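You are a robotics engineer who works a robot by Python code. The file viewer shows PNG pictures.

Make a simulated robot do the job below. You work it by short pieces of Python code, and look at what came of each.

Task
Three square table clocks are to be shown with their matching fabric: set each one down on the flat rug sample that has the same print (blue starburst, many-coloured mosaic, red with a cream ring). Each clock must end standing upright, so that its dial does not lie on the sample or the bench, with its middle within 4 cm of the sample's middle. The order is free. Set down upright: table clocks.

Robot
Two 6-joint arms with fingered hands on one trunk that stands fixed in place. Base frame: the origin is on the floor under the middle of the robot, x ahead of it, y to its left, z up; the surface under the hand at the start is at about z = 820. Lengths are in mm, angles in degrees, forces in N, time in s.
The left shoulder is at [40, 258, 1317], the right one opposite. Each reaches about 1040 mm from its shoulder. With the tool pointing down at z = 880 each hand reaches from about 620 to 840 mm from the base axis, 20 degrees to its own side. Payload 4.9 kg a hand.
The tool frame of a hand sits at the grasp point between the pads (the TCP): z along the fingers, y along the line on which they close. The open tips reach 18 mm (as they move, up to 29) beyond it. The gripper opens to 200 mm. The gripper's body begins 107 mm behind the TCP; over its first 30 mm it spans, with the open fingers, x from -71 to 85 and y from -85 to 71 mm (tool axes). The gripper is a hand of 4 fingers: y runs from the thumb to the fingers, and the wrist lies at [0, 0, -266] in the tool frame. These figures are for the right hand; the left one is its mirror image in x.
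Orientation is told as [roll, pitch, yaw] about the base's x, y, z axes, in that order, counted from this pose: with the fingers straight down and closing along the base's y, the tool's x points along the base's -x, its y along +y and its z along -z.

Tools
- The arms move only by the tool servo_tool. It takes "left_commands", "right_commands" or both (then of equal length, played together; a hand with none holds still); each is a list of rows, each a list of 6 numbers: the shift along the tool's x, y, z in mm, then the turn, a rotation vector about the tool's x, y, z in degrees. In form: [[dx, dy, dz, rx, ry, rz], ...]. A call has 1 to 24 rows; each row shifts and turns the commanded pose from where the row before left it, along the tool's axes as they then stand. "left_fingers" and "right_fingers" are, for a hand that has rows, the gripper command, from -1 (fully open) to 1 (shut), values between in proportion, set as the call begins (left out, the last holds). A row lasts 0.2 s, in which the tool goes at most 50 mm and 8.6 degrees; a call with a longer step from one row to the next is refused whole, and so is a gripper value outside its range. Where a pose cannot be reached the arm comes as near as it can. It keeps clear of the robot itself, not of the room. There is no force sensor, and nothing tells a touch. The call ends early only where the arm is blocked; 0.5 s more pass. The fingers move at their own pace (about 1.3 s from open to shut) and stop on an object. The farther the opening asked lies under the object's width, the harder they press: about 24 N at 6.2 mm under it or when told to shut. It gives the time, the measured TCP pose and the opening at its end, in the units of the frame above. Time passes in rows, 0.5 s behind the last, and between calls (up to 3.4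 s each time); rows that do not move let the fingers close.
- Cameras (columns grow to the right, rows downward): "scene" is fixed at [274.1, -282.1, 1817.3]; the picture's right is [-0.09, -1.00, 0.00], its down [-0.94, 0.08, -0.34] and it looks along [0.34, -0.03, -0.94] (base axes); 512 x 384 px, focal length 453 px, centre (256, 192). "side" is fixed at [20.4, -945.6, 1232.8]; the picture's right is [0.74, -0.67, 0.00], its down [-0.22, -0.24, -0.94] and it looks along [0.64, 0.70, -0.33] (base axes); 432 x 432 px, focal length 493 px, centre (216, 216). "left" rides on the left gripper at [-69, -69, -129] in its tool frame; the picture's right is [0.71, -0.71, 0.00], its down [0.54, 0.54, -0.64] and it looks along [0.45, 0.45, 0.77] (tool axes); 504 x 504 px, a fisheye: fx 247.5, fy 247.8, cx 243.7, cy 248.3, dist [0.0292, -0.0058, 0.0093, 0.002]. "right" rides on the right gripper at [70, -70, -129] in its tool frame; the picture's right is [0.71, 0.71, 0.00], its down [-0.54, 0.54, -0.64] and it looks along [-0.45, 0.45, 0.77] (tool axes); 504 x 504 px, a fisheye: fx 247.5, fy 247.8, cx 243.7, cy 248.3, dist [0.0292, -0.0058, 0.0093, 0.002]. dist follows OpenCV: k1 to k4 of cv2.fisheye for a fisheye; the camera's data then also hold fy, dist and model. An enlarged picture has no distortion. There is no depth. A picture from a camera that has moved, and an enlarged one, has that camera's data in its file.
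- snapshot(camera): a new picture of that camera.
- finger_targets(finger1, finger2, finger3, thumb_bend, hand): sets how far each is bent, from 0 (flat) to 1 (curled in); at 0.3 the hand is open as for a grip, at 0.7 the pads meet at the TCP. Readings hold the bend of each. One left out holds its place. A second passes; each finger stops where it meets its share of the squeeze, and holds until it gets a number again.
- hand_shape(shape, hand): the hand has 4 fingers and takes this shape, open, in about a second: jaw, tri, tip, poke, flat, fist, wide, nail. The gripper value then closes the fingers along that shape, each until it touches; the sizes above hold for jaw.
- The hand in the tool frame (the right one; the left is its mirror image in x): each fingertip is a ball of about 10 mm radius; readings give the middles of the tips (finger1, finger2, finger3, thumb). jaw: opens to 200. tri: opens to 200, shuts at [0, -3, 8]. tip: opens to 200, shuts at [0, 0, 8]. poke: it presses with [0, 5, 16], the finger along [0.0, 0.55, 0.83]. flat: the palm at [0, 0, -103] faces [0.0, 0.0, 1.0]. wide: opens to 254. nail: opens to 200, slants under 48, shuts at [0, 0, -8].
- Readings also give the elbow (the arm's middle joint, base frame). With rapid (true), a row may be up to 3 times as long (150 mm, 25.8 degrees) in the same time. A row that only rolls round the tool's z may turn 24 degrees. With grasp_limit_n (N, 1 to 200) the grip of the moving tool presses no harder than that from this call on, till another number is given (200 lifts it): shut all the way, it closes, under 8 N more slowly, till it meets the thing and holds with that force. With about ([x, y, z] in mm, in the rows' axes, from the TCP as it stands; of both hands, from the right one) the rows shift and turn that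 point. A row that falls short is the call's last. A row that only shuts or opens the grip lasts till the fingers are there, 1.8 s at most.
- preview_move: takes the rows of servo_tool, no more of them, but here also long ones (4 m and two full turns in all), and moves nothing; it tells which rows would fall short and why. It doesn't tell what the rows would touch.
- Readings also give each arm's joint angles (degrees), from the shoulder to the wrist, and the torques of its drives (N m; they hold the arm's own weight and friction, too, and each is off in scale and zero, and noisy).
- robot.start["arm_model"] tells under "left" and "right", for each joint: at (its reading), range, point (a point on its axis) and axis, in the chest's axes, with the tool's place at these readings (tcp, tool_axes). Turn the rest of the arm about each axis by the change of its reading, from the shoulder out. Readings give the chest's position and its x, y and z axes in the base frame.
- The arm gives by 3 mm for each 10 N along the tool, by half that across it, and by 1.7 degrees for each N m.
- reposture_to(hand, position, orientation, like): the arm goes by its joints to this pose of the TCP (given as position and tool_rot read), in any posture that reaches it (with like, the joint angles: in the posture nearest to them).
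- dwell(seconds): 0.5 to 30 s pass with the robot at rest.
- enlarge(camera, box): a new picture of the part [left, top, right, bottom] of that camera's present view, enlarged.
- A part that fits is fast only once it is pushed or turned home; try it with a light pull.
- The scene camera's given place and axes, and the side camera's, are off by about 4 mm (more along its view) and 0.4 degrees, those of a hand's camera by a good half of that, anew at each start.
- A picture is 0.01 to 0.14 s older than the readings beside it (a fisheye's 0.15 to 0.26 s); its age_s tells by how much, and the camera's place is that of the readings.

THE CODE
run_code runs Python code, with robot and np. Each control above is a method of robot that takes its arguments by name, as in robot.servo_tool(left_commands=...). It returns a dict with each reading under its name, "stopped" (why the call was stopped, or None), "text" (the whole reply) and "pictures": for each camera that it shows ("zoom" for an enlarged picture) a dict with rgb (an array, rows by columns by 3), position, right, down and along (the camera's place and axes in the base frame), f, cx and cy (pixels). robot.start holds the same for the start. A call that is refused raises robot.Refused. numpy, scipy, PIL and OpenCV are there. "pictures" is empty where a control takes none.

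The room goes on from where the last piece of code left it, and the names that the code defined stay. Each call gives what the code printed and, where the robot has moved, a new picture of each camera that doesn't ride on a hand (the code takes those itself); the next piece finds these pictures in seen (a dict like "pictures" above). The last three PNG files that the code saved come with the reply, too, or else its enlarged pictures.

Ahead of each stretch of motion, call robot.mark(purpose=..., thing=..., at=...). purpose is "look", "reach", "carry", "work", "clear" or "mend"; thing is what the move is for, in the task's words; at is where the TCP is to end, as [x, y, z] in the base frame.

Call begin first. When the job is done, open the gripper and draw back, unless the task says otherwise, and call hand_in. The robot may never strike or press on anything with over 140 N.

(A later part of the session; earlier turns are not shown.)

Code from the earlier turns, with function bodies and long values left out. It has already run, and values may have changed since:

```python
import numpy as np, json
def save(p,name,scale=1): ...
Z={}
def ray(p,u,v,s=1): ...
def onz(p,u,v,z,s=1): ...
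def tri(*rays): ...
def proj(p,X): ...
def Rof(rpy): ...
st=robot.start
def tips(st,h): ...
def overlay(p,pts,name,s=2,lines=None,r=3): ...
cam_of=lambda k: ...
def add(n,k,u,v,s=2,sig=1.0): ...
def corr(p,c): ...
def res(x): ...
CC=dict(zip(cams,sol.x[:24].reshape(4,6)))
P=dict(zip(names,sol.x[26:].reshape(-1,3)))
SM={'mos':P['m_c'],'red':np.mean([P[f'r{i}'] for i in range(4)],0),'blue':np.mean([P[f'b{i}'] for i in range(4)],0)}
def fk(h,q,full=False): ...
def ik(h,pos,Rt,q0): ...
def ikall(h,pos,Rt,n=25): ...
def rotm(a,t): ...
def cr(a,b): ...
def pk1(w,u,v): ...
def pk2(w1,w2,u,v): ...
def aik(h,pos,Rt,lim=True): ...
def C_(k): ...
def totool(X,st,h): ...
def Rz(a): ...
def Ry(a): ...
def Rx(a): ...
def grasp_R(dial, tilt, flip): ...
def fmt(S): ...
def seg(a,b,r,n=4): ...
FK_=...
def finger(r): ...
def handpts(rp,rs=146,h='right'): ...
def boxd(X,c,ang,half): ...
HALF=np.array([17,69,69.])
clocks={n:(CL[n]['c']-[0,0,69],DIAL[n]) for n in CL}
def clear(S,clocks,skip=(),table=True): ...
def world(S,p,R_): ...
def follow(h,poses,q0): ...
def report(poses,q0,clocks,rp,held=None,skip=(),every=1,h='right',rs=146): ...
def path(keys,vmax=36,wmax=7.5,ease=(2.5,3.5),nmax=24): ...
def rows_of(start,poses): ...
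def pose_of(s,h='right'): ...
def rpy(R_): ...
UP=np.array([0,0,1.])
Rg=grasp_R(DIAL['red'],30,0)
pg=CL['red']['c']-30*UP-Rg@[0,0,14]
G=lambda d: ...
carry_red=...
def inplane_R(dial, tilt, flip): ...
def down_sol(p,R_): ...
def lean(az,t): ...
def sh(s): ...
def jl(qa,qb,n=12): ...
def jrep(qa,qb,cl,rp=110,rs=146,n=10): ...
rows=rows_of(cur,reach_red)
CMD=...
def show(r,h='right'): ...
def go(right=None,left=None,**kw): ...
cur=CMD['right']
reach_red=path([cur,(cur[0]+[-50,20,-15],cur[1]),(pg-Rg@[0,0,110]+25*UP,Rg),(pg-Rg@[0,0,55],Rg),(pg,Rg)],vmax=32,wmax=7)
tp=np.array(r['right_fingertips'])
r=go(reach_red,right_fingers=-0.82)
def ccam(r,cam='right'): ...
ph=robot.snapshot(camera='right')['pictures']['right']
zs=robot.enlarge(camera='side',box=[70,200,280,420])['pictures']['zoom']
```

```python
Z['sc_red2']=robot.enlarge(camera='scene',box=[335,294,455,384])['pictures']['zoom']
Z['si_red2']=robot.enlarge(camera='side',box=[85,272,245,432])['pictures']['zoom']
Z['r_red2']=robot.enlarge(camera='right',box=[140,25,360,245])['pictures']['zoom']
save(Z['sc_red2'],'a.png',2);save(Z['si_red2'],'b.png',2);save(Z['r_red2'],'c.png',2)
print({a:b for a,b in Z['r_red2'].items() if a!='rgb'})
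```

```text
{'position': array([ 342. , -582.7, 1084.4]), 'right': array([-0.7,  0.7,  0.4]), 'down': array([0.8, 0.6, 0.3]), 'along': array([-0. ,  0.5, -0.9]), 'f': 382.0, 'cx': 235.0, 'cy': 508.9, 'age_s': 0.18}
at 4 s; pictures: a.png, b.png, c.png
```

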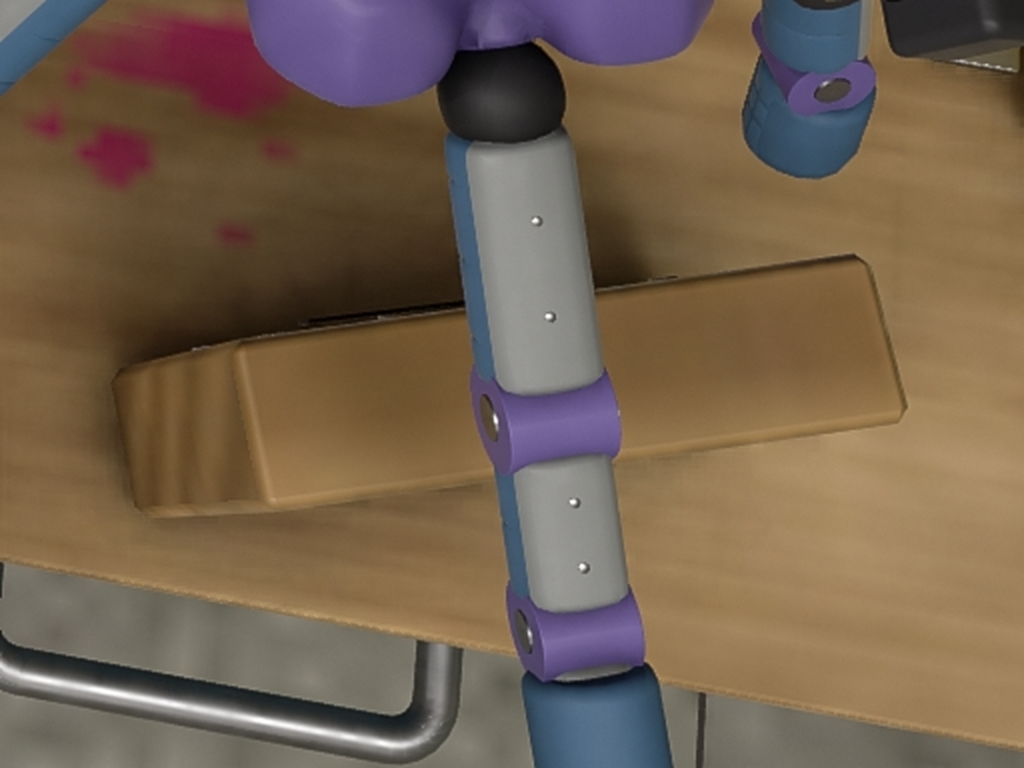

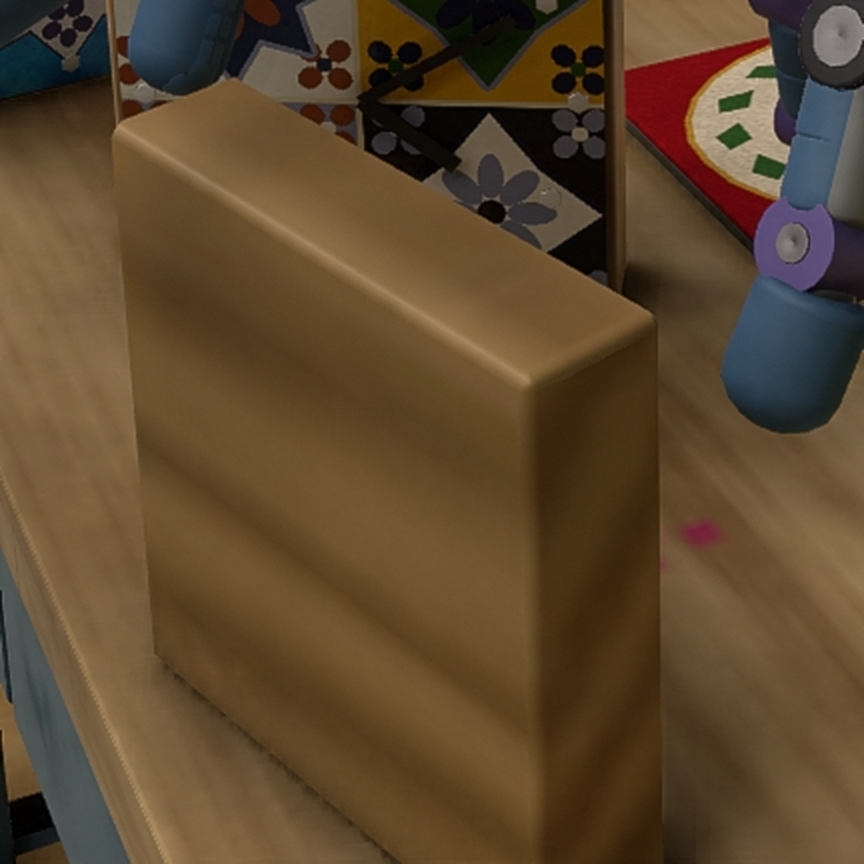

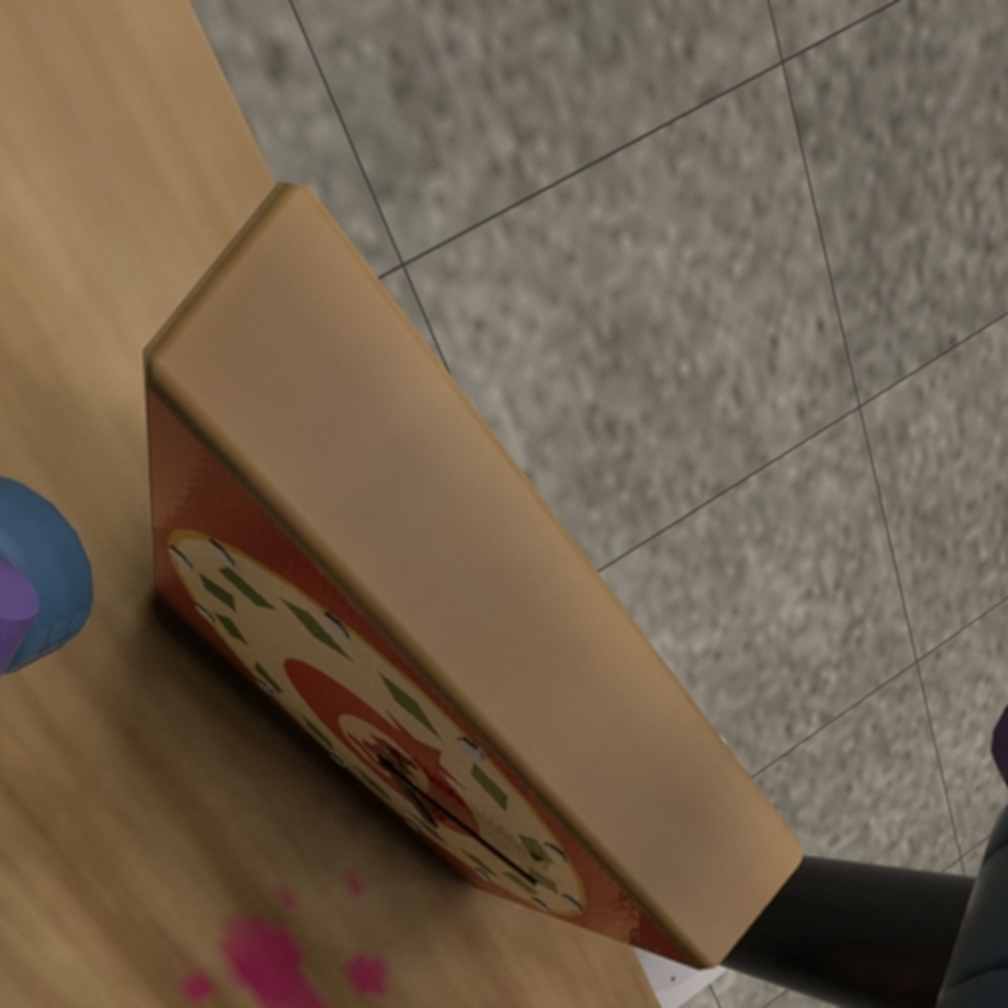

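```python
def corr_hand(p,R_now,c=None):
    # the right camera's correction was fitted at the start pose; it rides with the tool
    c=CC['right'] if c is None else c
    M=R_now@Rof(st['right_tool_rot']).T
    return corr(p,np.r_[M@c[:3],M@c[3:]])
hc=corr_hand(Z['r_red2'],CMD['right'][1])
Q=[]
for a,b,c in [((235,341),(230,78),(712,972)),((268,511),(112,128),(805,857)),((908,420),(527,386),(295,176)),((864,253),(658,316),(143,358))]:
    X,e=tri(ray(C_('sc_red2'),*a,2),ray(C_('si_red2'),*b,2));print(X,np.round(e,1),'hand',onz(hc,*c,957,2),onz(Z['r_red2'],*c,957,2));Q.append(X)
Q=np.array(Q);l=(Q[2]+Q[3]-Q[0]-Q[1])/2;print(Q.mean(0),np.degrees(np.arctan2(l[1],l[0])),np.linalg.norm(l))
red2=np.r_[Q.mean(0)[:2],957];dial2=np.degrees(np.arctan2(l[1],l[0]))+90
def boxlines(c,a,half=HALF):
    V=np.array([(x,y,z) for x in(-1,1) for y in(-1,1) for z in(-1,1)])*half@Rz(a).T+c
    return [V[[i,j]] for i in range(8) for j in range(i+1,8) if bin(i^j).count('1')==1]
clocks['red']=(red2-69*UP,dial2)
SQ={'red':np.array([P[f'r{i}'] for i in (0,1,2,3,0)]),'blue':np.array([P[f'b{i}'] for i in (0,1,2,3,0)])}
def check(cl,name='chk.png',box=(140,90,460,380)):
    p=corr(robot.enlarge(camera='scene',box=list(box))['pictures']['zoom'],CC['scene'])
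    overlay(p,np.array(list(SM.values())),name,lines=sum([boxlines(*v) for v in cl.values()],[])+list(SQ.values()))
check(clocks)
for tilt in [25,30,35,40,45,50]:
    R_=grasp_R(dial2,tilt,0);print(tilt,fmt(aik('right',red2-30*UP-R_@[0,0,12],R_)))
```

```text
[ 300.2 -477.7  957.1] [1.2 1.2] hand [ 300.7 -477.8  957. ] [ 299.1 -482.1  957. ]
[ 267.4 -479.5  956.8] [0.4 0.4] hand [ 269.2 -479.   957. ] [ 268.2 -483.2  957. ]
[ 272.5 -616.7  957.4] [0.1 0.1] hand [ 274.1 -615.3  957. ] [ 272.5 -617.3  957. ]
[ 306.2 -615.   957. ] [0.5 0.5] hand [ 305.4 -614.5  957. ] [ 303.3 -616.6  957. ]
[ 286.6 -547.2  957.1] -87.65923889101511 137.34666370191937
25 
30 
35 [-35, 110, 105, 140, -103, -45] m24 | [-35, 110, 105, -104, 103, 71] m31
40 [-44, 121, 101, 147, -97, -52] m17 | [-44, 121, 101, -92, 97, 69] m22
45 [-50, 128, 97, 154, -96, -56] m10 | [-50, 128, 97, -84, 96, 65] m16
50 [-56, 133, 93, -79, 98, 61] m10
at 4 s; pictures: chk.png
```

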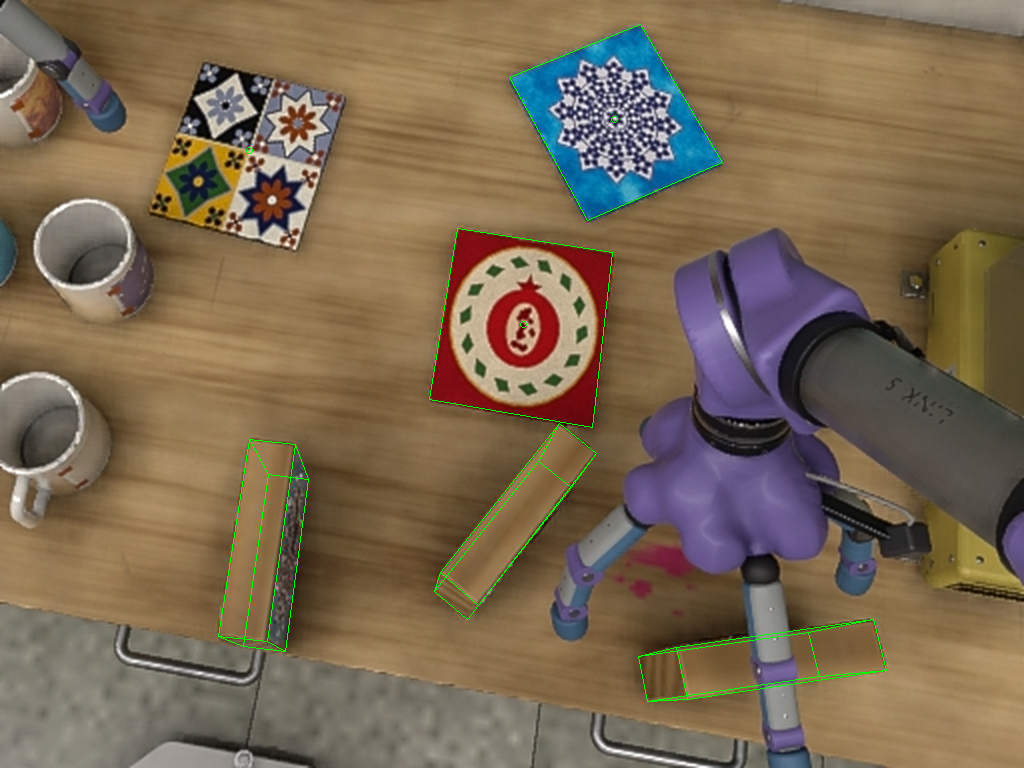

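```python
FK_[79]=[(81,-47),(84,-12),(79,9)];FK_[146]=[(108,-69),(133,-34),(144,-12)]
TR=38;G=lambda d: grasp_R(d,TR,0)
Rg=G(dial2);pg=red2-29*UP-Rg@[0,0,9];cur=CMD['right']
Rm_=grasp_R(3,34,0)
fix=path([cur,(cur[0]+[0,-26,0],Rm_),(pg+[22,0,2],Rg),(pg,Rg)],vmax=20,wmax=4,ease=(1.5,2.5))
q=report(fix,r['right_joint angles'],clocks,100)
held=('red',Rg.T@(clocks['red'][0]-pg),Rg.T@Rz(dial2))
DR=-112;Rp=G(DR);pp=np.r_[SM['red'][:2]+[3,0],clocks['red'][0][2]+5]-Rp@held[1]
carry_red=path([(pg,Rg),(pg+40*UP+[4,0,0],Rg),(pg+[70,-5,65],G(-4)),(np.array([470,-580,1002]),G(-48)),(pp+[10,-50,65],G(-102)),(pp+45*UP,Rp),(pp,Rp)],vmax=32,wmax=7)
q=report(carry_red,q,clocks,79,held)
```

```text
0 [ 334 -518  939] q[-40 123 105 -88  87  76] m24 hand red:17 mos:38
 1 [ 330 -532  939] q[-42 123 103 -87  89  73] m24 hand red:17 bench:38
 2 [ 319 -541  938] q[-43 123 101 -88  92  70] m23 hand red:17 bench:32
 3 [ 305 -546  936] q[-43 120 102 -91  95  70] m23 hand red:18 bench:27
 4 [ 295 -547  935] q[-41 118 103 -95  97  70] m25 hand red:15 bench:25
 5 [ 292 -547  935] q[-41 116 103 -96  98  70] m25 hand red:14 bench:25
 0 [ 293 -547  941] q[-39 116 103 -97 100  70] m27 hand bench:31 mos:66 | load yellow:102 low 6
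 1 [ 299 -547  959] q[-37 115 103 -99 104  68] m29 hand bench:49 mos:78 | load yellow:100 low 24
 2 [ 321 -549  980] q[-37 120 100 -92 104  67] m27 hand bench:70 mos:84 | load yellow:94 low 45
 3 [ 348 -553  991] q[-41 125  94 -83 102  65] m22 hand mos:70 bench:80 | load mos:81 low 55
 4 [ 372 -557  996] q[-45 129  87 -76 102  65] m18 hand mos:58 bench:85 | load mos:64 low 60
 5 [ 392 -561  998] q[-48 131  81 -70 104  64] m16 hand mos:47 cover:84 | load mos:57 low 63
 6 [ 411 -563 1000] q[-51 132  76 -64 105  65] m15 hand mos:46 cover:82 | load mos:51 low 65
 7 [ 428 -564 1001] q[-54 133  71 -60 107  66] m12 hand mos:56 cover:80 | load mos:51 low 66
 8 [ 445 -564 1002] q[-56 133  67 -55 108  69] m10 hand mos:72 cover:76 | load mos:61 low 66
 9 [ 461 -561 1002] q[-58 134  64 -51 108  72] m8 hand cover:74 mos:89 | load mos:77 low 67
10 [ 477 -556 1002] q[-59 134  62 -46 108  77] m7 hand cover:76 bench:92 | load mos:90 low 67
11 [ 492 -550 1003] q[-59 134  61 -41 106  82] m7 hand cover:81 bench:92 | load mos:97 low 68
12 [ 507 -541 1003] q[-59 133  61 -37 104  89] m7 hand cover:88 bench:93 | load mos:95 low 68
13 [ 522 -531 1003] q[-58 133  63 -32 100  96] m8 hand bench:93 cover:96 | load mos:87 low 68
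14 [ 536 -519 1003] q[-56 132  65 -28  94 104] m10 hand mos:85 bench:93 | load mos:73 low 68
15 [ 549 -507 1002] q[-54 132  68 -24  88 112] m12 hand mos:70 bench:92 | load mos:62 low 67
16 [ 561 -492 1001] q[-52 131  72 -20  81 120] m14 hand mos:59 bench:91 | load mos:56 low 66
17 [ 572 -476  999] q[-50 130  77 -17  73 129] m16 hand mos:50 bench:88 | load mos:51 low 64
18 [ 579 -456  993] q[-47 129  82 -14  64 137] m18 hand mos:41 bench:83 | load mos:56 low 58
19 [ 582 -436  978] q[-47 129  87 -10  55 143] m18 hand mos:35 bench:68 | load mos:51 low 43
20 [ 582 -428  958] q[-49 129  89  -5  51 143] m17 hand mos:29 bench:48 | load mos:52 low 23
21 [ 582 -426  945] q[-51 130  88  -2  50 141] m15 hand mos:24 bench:34 | load mos:52 low 9
22 [ 582 -426  940] q[-52 131  88  -1  49 140] m14 hand mos:23 bench:30 | load mos:52 low 5
at 4 s; pictures: none, as the robot has not moved
```

```python
print(robot.preview_move(right_commands=rows_of(CMD['right'],fix+carry_red[1::2]+carry_red[-1:]))['text'])
robot.mark(purpose='mend',thing='red table clock',at=pg.round().tolist())
r=go(fix)
ph=robot.snapshot(camera='right')['pictures']['right']
overlay(corr_hand(ph,CMD['right'][1]),[red2],'h.png',lines=boxlines(*clocks['red']))
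zs=corr(robot.enlarge(camera='side',box=[60,222,270,432])['pictures']['zoom'],CC['side'])
overlay(zs,tips(r,'right'),'s.png',lines=boxlines(*clocks['red']))
check(clocks,box=(300,250,478,384))
```

```text
every row is in reach
right fingertips at the last pose, as now bent (base frame): [[621.0, -328.0, 1032.0], [676.0, -459.0, 934.0], [537.0, -538.0, 860.0], [490.0, -384.0, 934.0]]
stopped None t 5.8
   position [292.1, -547.7, 934.9]
   tool_rot [0.2, 37.9, 2.2]
   finger_gap 180.7
   shape tip
   bend [0.0, 0.34, 0.0, 0.34]
   fingertips [[140.3, 0.0, -7.8], [0.5, 100.2, 8.0], [-143.9, -0.5, -11.5], [0.5, -100.5, 7.8]]
   joint angles [-40.6, 116.3, 0.0, 102.9, -96.1, 98.4, 70.0]
   joint torques [15.56, 16.06, -2.68, -2.79, -0.24, 0.75, 0.04]
   cmd [ 292.1 -547.   935.1] [ 0.  38.   2.3]
at 6 s; pictures: scene, side, h.png, s.png, chk.png
```

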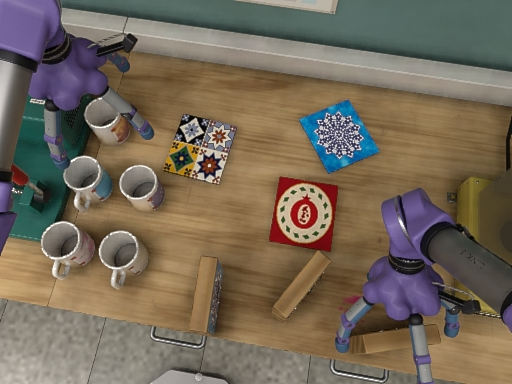

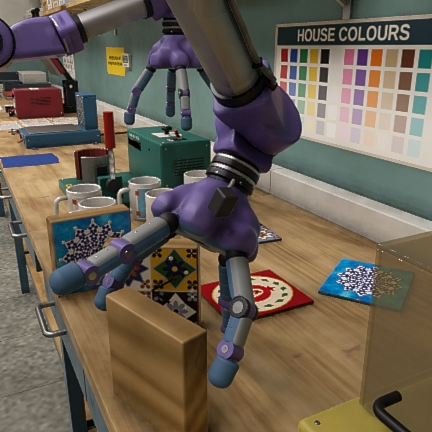

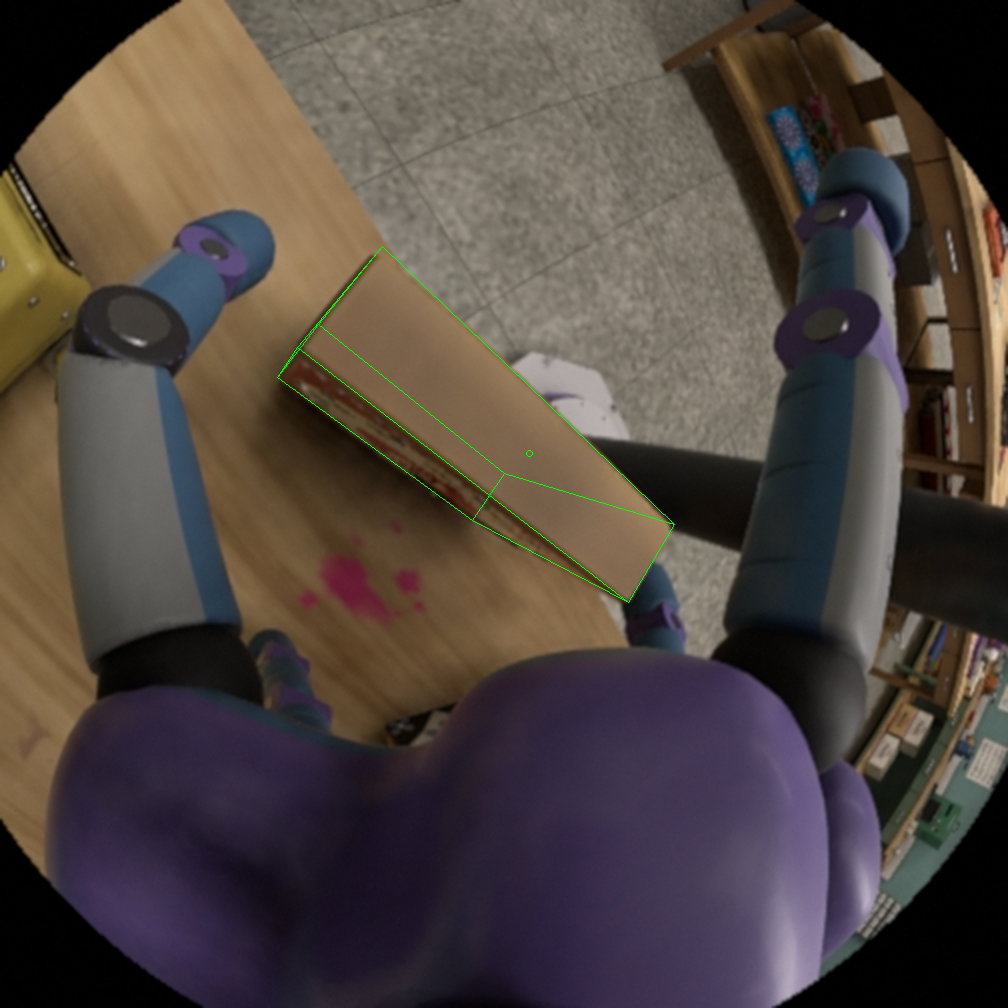

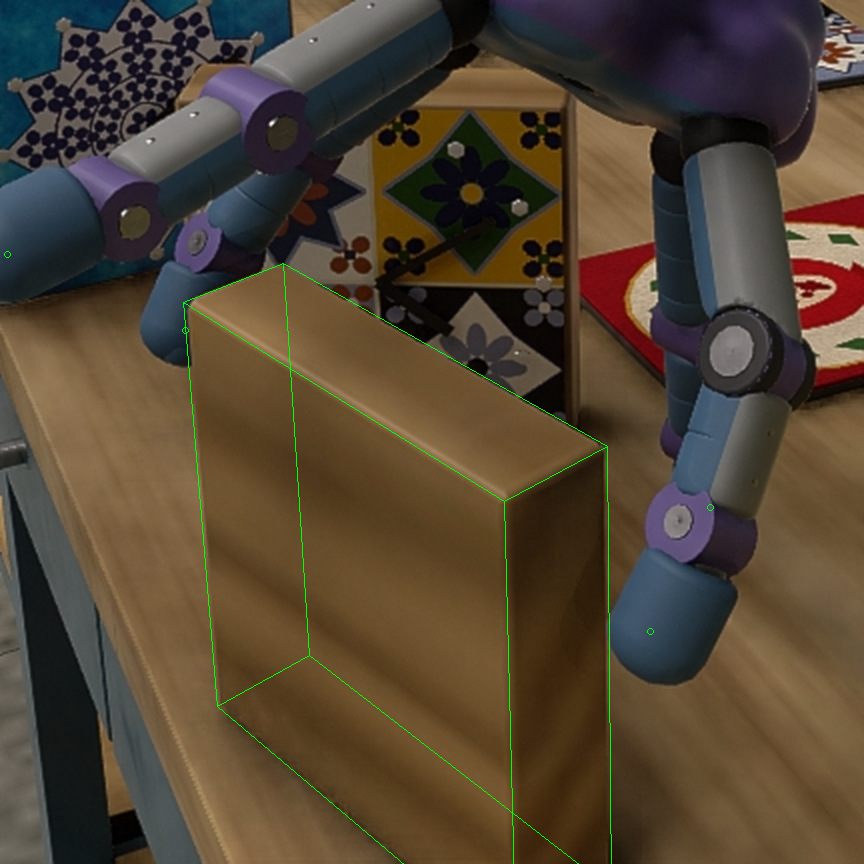

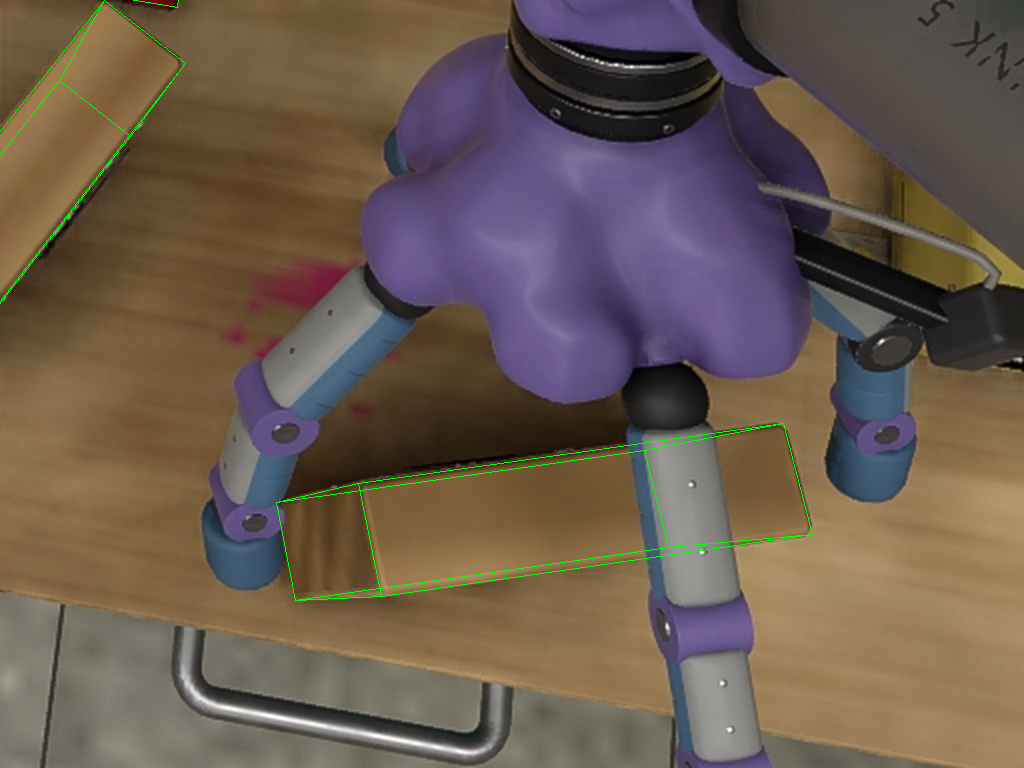

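```python
robot.mark(purpose='reach',thing='red table clock',at=pg.round().tolist())
r=go([CMD['right']],right_fingers=1.0)
ph=robot.snapshot(camera='right')['pictures']['right'];ph_grip=ph
overlay(corr_hand(ph,CMD['right'][1]),[red2],'h.png',lines=boxlines(*clocks['red']))
zs=corr(robot.enlarge(camera='side',box=[60,222,270,432])['pictures']['zoom'],CC['side'])
overlay(zs,tips(r,'right'),'s.png',lines=boxlines(*clocks['red']))
print(tips(r,'right'))
```

```text
stopped None t 8.5
   position [292.1, -547.9, 934.9]
   tool_rot [0.1, 37.9, 2.2]
   finger_gap 132.4
   shape tip
   bend [0.14, 0.44, 0.17, 0.43]
   fingertips [[131.6, 0.0, -2.1], [-0.7, 75.3, 7.9], [-126.5, -0.2, 1.5], [0.3, -78.1, 7.6]]
   joint angles [-40.7, 116.4, 0.0, 102.9, -96.0, 98.3, 70.0]
   joint torques [15.62, 16.31, -1.92, -3.18, -0.04, 0.82, -0.01]
   cmd [ 292.1 -547.   935.1] [ 0.  38.   2.3]
[[ 189.6 -551.8 1017.4]
 [ 285.  -472.8  928.3]
 [ 390.9 -544.3  856. ]
 [ 290.1 -626.1  929. ]]
at 9 s; pictures: scene, side, h.png, s.png
```

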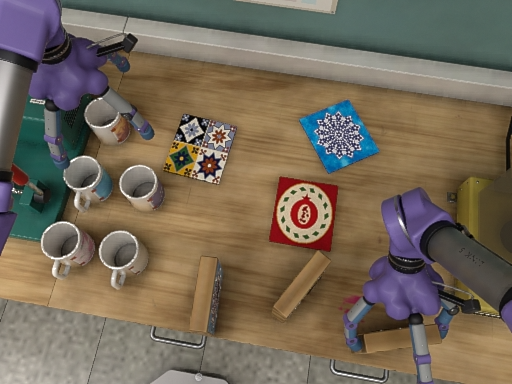

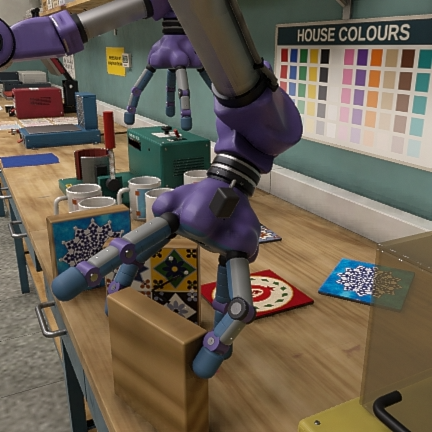

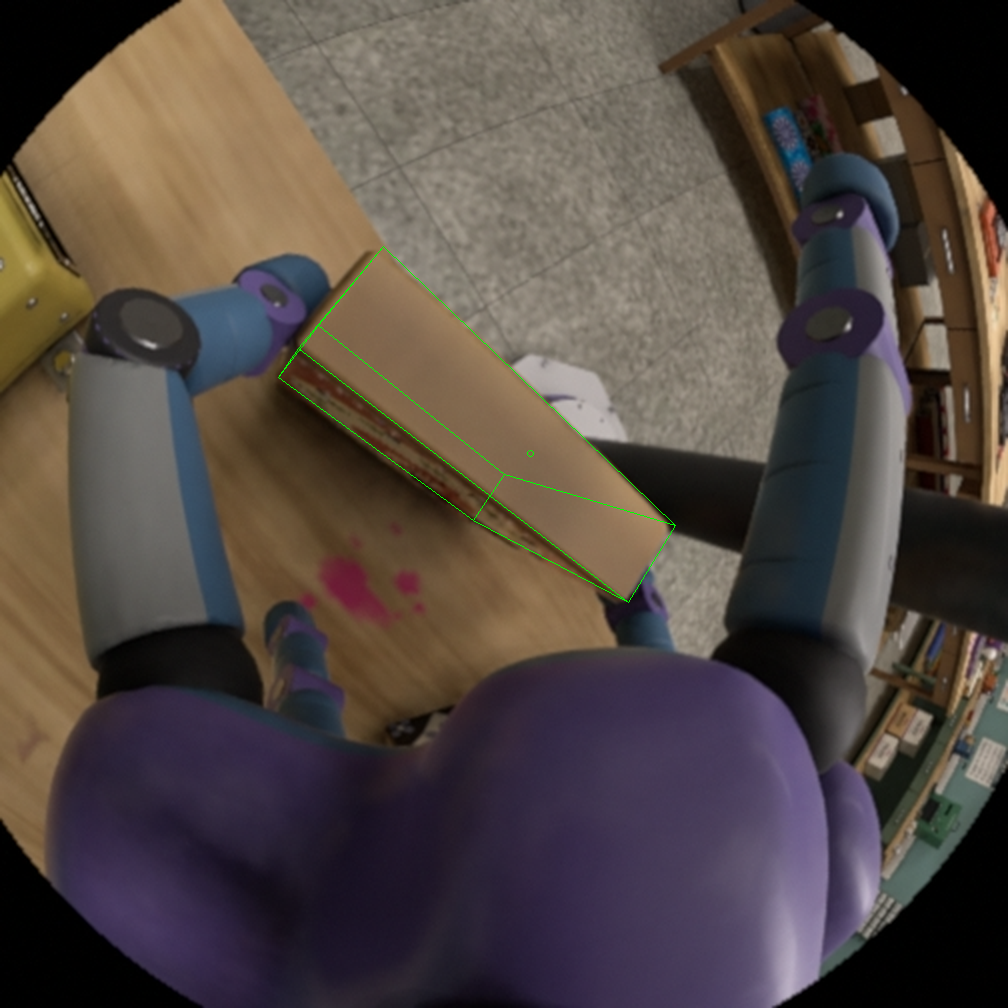

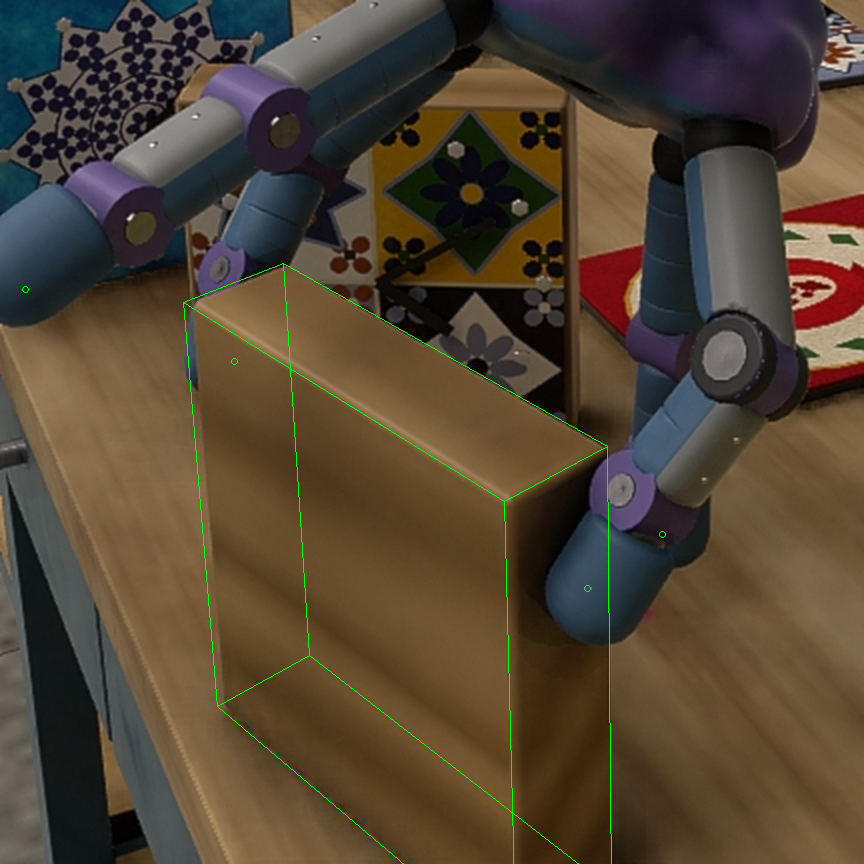

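```python
cred=red2-69*UP+Rg@[0,-1.8,0]
held=('red',Rg.T@(cred-pg),Rg.T@Rz(dial2))
pp=np.r_[SM['red'][:2]+[3,0],cred[2]+5]-Rp@held[1]
carry_red=path([(pg,Rg),(pg+40*UP+[4,0,0],Rg),(pg+[70,-5,65],G(-8)),(np.array([465,-575,1002]),G(-56)),(pp+[10,-50,65],G(-104)),(pp+50*UP,Rp),(pp+14*UP,Rp)],vmax=32,wmax=7)
q=report(carry_red,r['right_joint angles'],clocks,77,held,every=2,rs=130)
assert len(carry_red)<=24
robot.mark(purpose='carry',thing='red table clock',at=pp.round().tolist())
r=go(carry_red)
def heldbox(held):
    p,R_=CMD['right'];M=R_@held[2]
    V=np.array([(x,y,z) for x in(-1,1) for y in(-1,1) for z in(-1,1)])*HALF@M.T+p+R_@held[1]
    return [V[[i,j]] for i in range(8) for j in range(i+1,8) if bin(i^j).count('1')==1]
def look(held,sbox,cl=None):
    L=(heldbox(held) if held else [])+sum([boxlines(*v) for n,v in (cl or {}).items()],[])
    ph=robot.snapshot(camera='right')['pictures']['right']
    overlay(corr_hand(ph,CMD['right'][1]),np.array(list(SM.values())),'h.png',lines=L)
    zs=corr(robot.enlarge(camera='side',box=sbox)['pictures']['zoom'],CC['side'])
    overlay(zs,np.array(list(SM.values())),'s.png',lines=L)
    return ph,zs
ph,zs=look(held,[165,170,345,350])
```

```text
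0 [ 293 -547  941] q[-39 116 103 -97 100  70] m27 hand bench:33 mos:66 | load yellow:100 low 6
 2 [ 319 -549  979] q[-37 119 100 -93 104  67] m28 hand bench:71 mos:84 | load yellow:92 low 44
 4 [ 364 -555  994] q[-43 127  88 -77 103  67] m20 hand mos:60 bench:87 | load mos:68 low 59
 6 [ 400 -560  999] q[-49 129  78 -66 105  68] m17 hand mos:46 cover:84 | load mos:55 low 64
 8 [ 431 -561 1001] q[-53 130  71 -57 106  73] m13 hand mos:64 cover:72 | load mos:55 low 66
10 [ 461 -557 1002] q[-55 131  66 -48 106  80] m11 hand cover:70 bench:94 | load mos:82 low 67
12 [ 493 -545 1003] q[-56 131  65 -39 102  91] m10 hand cover:80 bench:95 | load mos:93 low 68
14 [ 525 -525 1003] q[-54 130  67 -30  94 105] m12 hand mos:88 bench:95 | load mos:75 low 68
16 [ 555 -499 1002] q[-51 129  73 -22  82 120] m15 hand mos:61 bench:94 | load mos:55 low 67
18 [ 578 -463  998] q[-47 129  81 -15  66 136] m18 hand mos:46 bench:90 | load mos:53 low 63
20 [ 584 -429  971] q[-47 129  89  -8  52 145] m18 hand mos:36 bench:63 | load mos:52 low 36
22 [ 583 -427  954] q[-50 130  88  -4  50 142] m16 hand mos:30 bench:46 | load mos:52 low 19
stopped None t 13.7
   position [583.8, -427.1, 953.5]
   tool_rot [-0.1, 37.9, -111.9]
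   finger_gap 143.6
   shape tip
   bend [0.26, 0.44, 0.19, 0.4]
   fingertips [[115.0, -0.3, 5.6], [-0.7, 75.3, 7.9], [-123.8, 0.0, 3.9], [0.3, -78.1, 7.6]]
   joint angles [-49.7, 130.0, 0.0, 88.2, -4.1, 50.4, 142.5]
   joint torques [21.9, 13.78, -2.21, -6.75, 0.67, 0.73, 0.01]
   cmd [ 583.3 -426.8  954.1] [   0.   38. -112.]
at 14 s; pictures: scene, side, h.png, s.png
```

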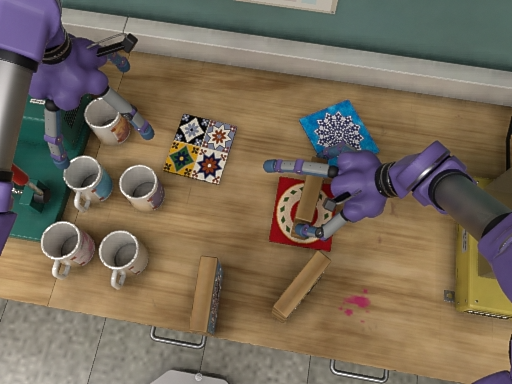

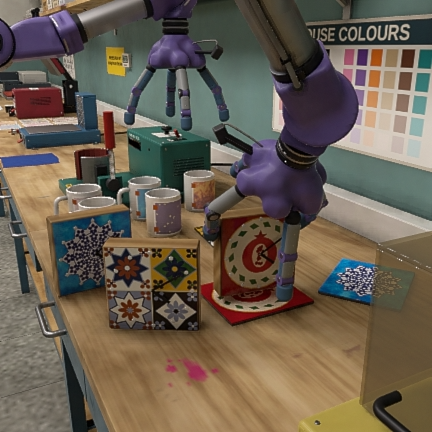

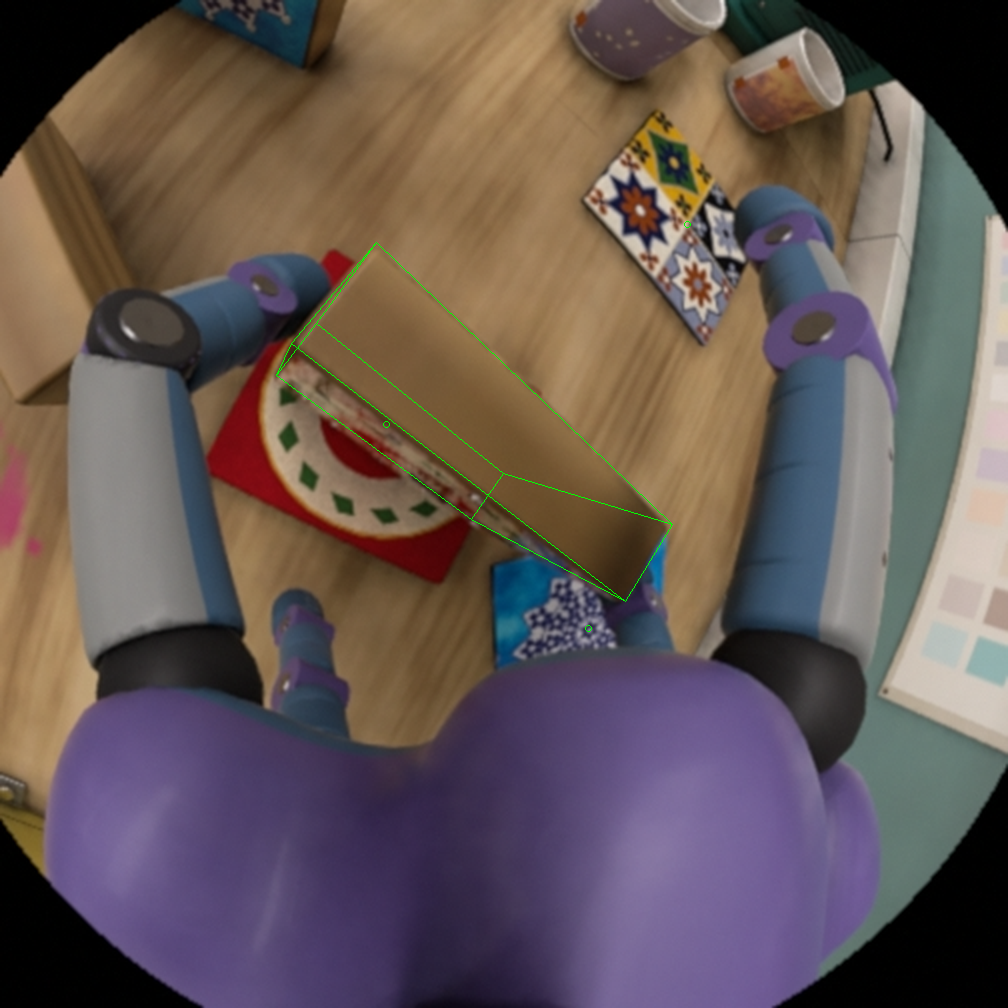

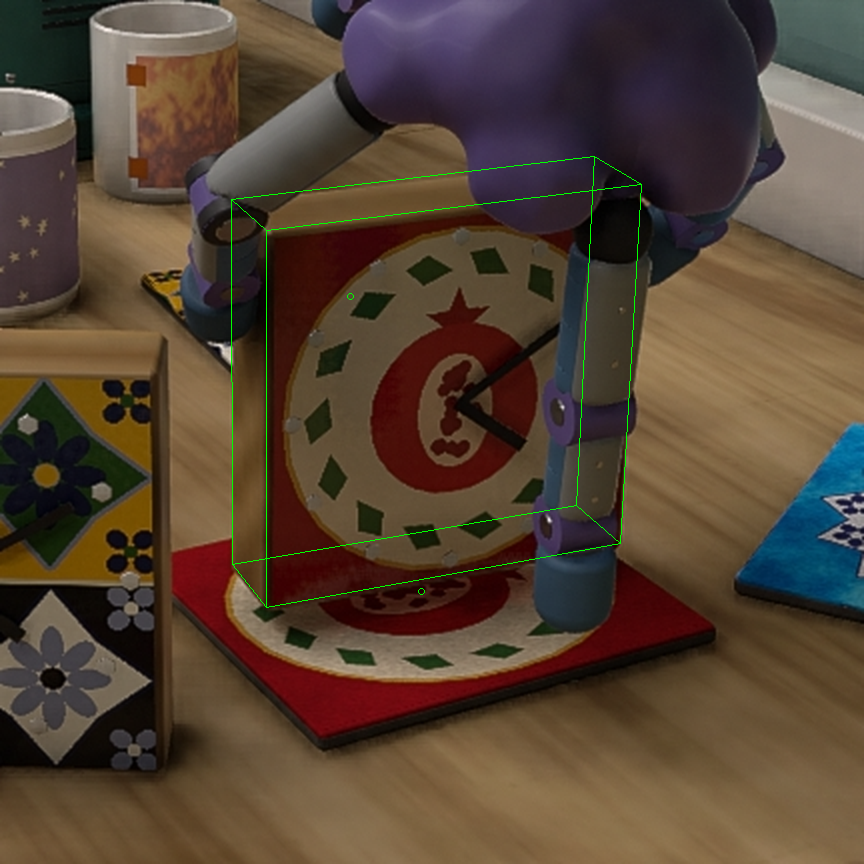

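```python
p0,R_=CMD['right']
r=go([(p0-d*UP,R_) for d in (3,8,12,14,14.6)])
ph,zs=look(held,[165,170,345,350])
```

```text
stopped None t 14.7
   position [583.3, -427.5, 942.7]
   tool_rot [-0.1, 37.9, -111.9]
   finger_gap 143.7
   shape tip
   bend [0.26, 0.44, 0.19, 0.4]
   fingertips [[115.0, -0.3, 5.6], [1.4, 73.3, 8.8], [-123.8, 0.0, 3.9], [0.3, -78.1, 7.6]]
   joint angles [-51.7, 130.8, 0.0, 87.5, -1.4, 50.0, 140.2]
   joint torques [19.89, 12.87, -2.62, -6.28, 0.13, 0.24, 0.0]
   cmd [ 583.3 -426.8  939.5] [   0.   38. -112.]
at 15 s; pictures: scene, side, h.png, s.png
```

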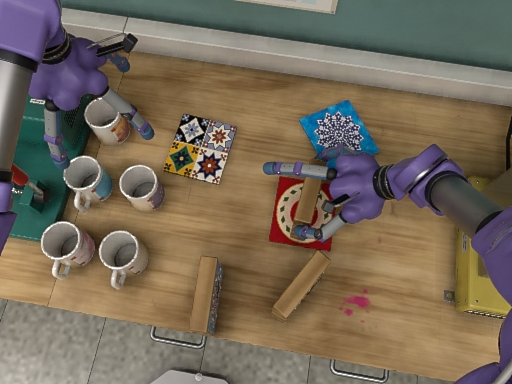

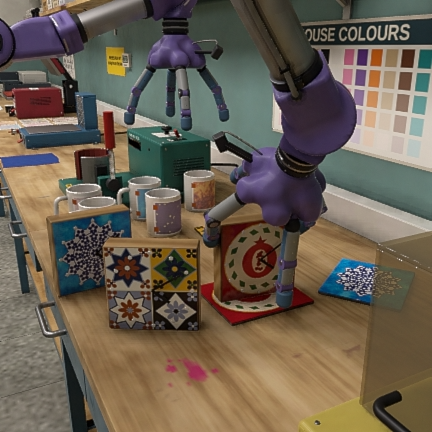

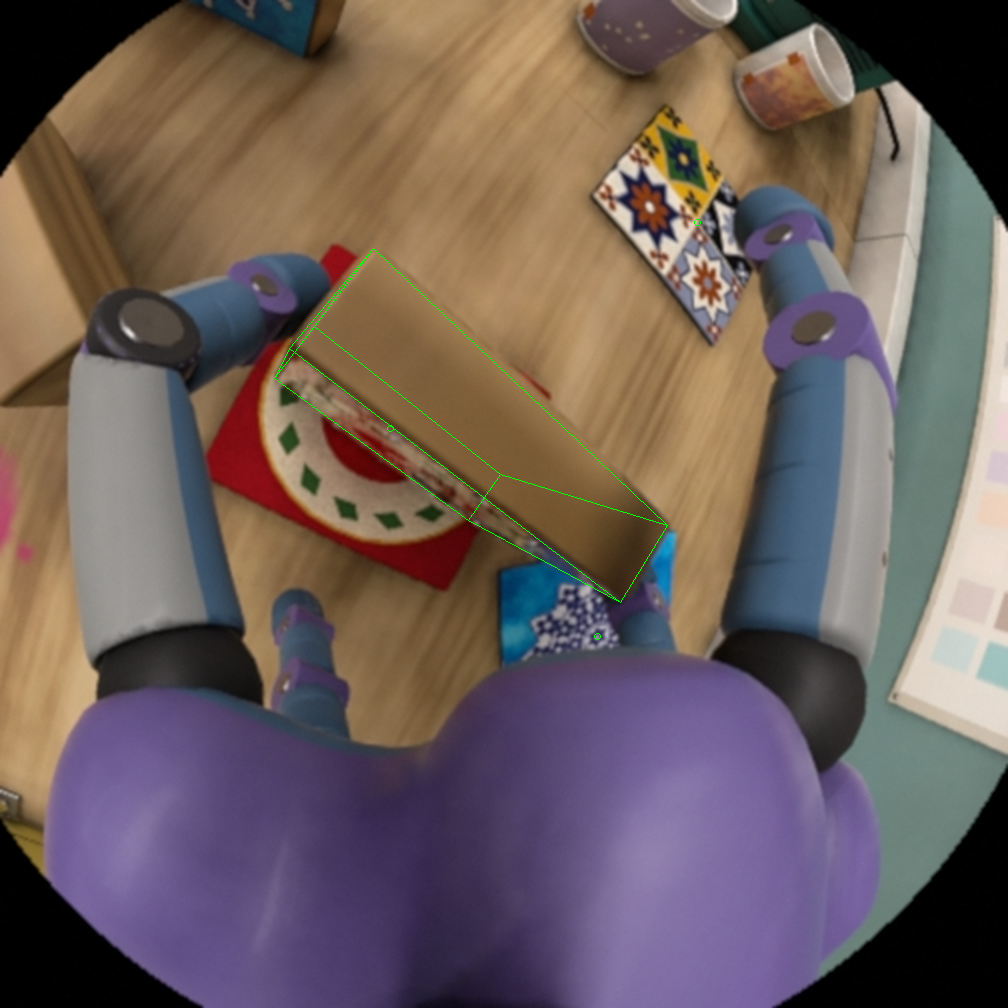

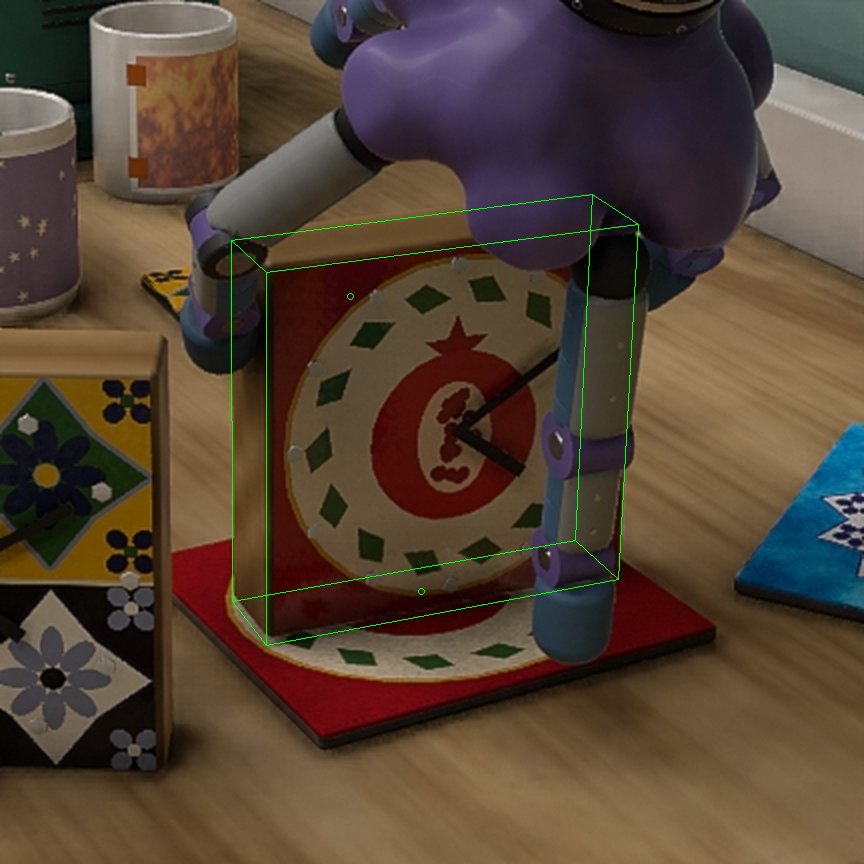

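```python
s=robot.snapshot(camera='side');print(s['text'][:900])
z=robot.enlarge(camera='side',box=[200,260,300,335]);zs=corr(z['pictures']['zoom'],CC['side'])
save(zs,'s0.png',2);overlay(zs,[SM['red']],'s.png',lines=heldbox(held)+[SQ['red']])
```

```text
taken
at 15 s; pictures: s0.png, s.png
```

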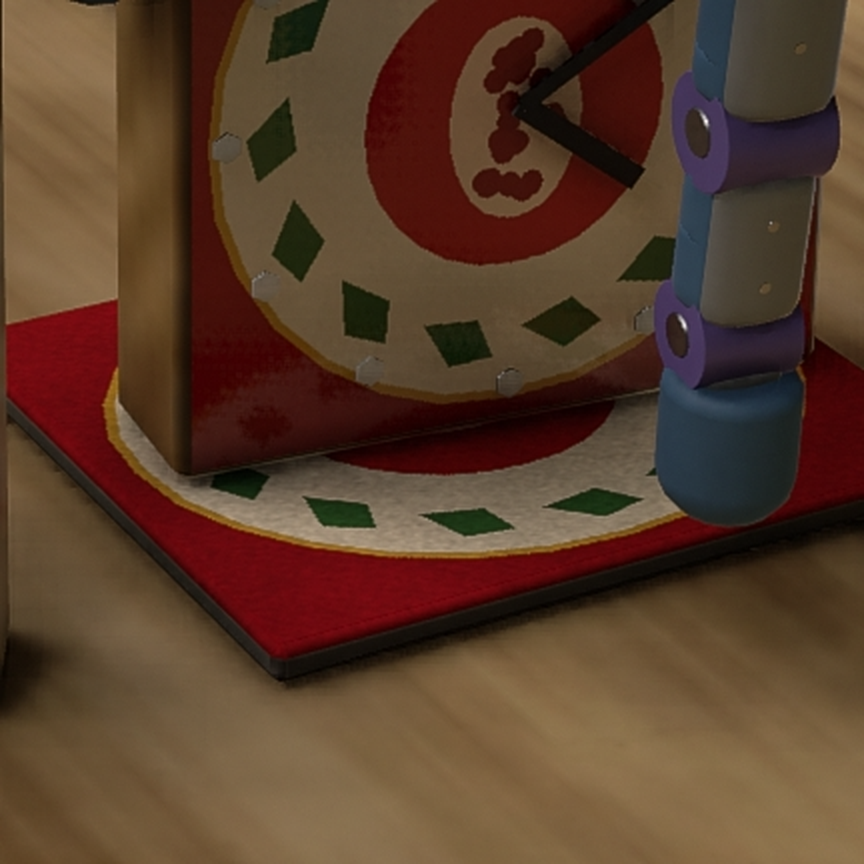

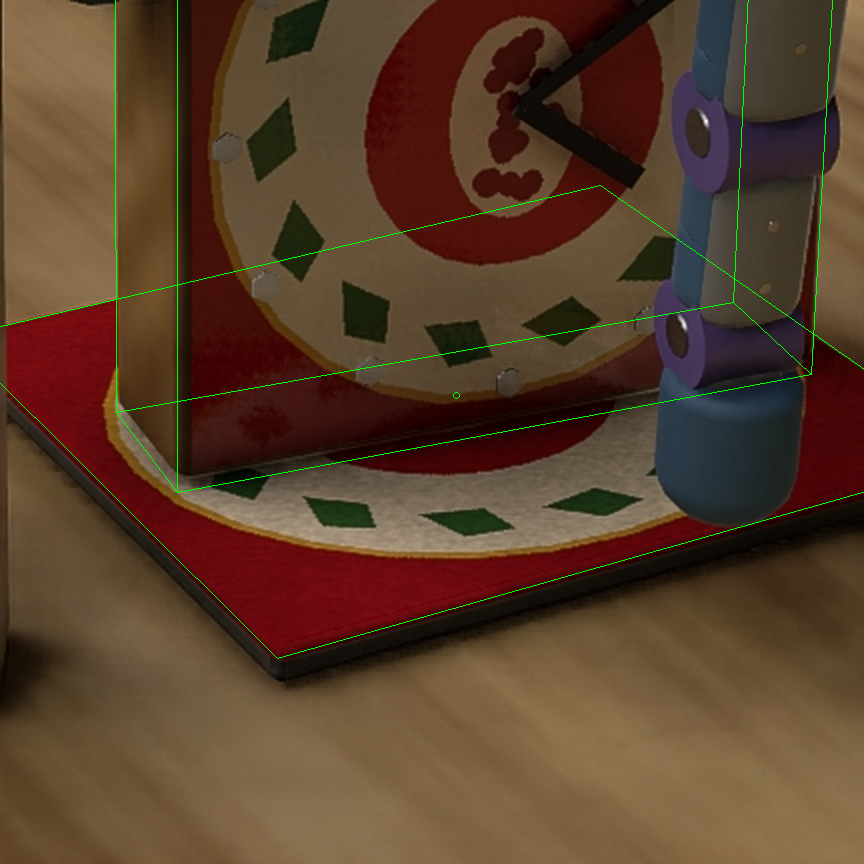

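```python
print(r['text'])
print(robot.preview_move(right_commands=[[0,0,0,0,0,0]])['text'])
p,R_=CMD['right'];print(p+np.array(r['right_fingertips'])@R_.T)
```

```text
t: 14.7
left_position: [737.1, -20.1, 1078.5]
left_tool_rot: [0.0, 0.0, -28.4]
left_finger_gap: 199.7
left_shape: jaw
left_bend: [0.3, 0.3, 0.3, 0.3]
left_fingertips: [[-109.6, 0.4, 8.0], [0.4, 110.2, 8.4], [110.2, -0.7, 8.1], [0.5, -109.8, 7.9]]
left_joint angles: [71.2, -23.1, 0.0, 37.8, 48.1, -142.5, 136.7]
left_joint torques: [32.62, -3.41, -1.97, 11.81, -0.11, -0.09, 0.15]
left_elbow: [374.4, 113.2, 1238.5]
right_position: [583.3, -427.5, 942.7]
right_tool_rot: [-0.1, 37.9, -111.9]
right_finger_gap: 143.7
right_shape: tip
right_bend: [0.26, 0.44, 0.19, 0.4]
right_fingertips: [[115.0, -0.3, 5.6], [1.4, 73.3, 8.8], [-123.8, 0.0, 3.9], [0.3, -78.1, 7.6]]
right_joint angles: [-51.7, 130.8, 0.0, 87.5, -1.4, 50.0, 140.2]
right_joint torques: [19.89, 12.87, -2.62, -6.28, 0.13, 0.24, 0.0]
right_elbow: [250.0, -542.3, 1443.4]
right joints allow a turn about the tool's z of: [30.0, -310.0]
chest position: [-0.5, -1.0, 1316.8]
chest axes: [[1.0, -0.0001, 0.0002], [0.0001, 1.0, 0.0], [-0.0002, 0.0, 1.0]]
every row is in reach
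right fingertips at the last pose, as now bent (base frame): [[619.0, -339.0, 1005.0], [654.0, -449.0, 934.0], [548.0, -515.0, 860.0], [513.0, -393.0, 933.0]]
[[ 618.3 -339.4 1005.9]
 [ 653.8 -448.2  933.4]
 [ 547.7 -515.   860.2]
 [ 512.8 -393.   933.7]]
at 15 s; pictures: scene, side
```

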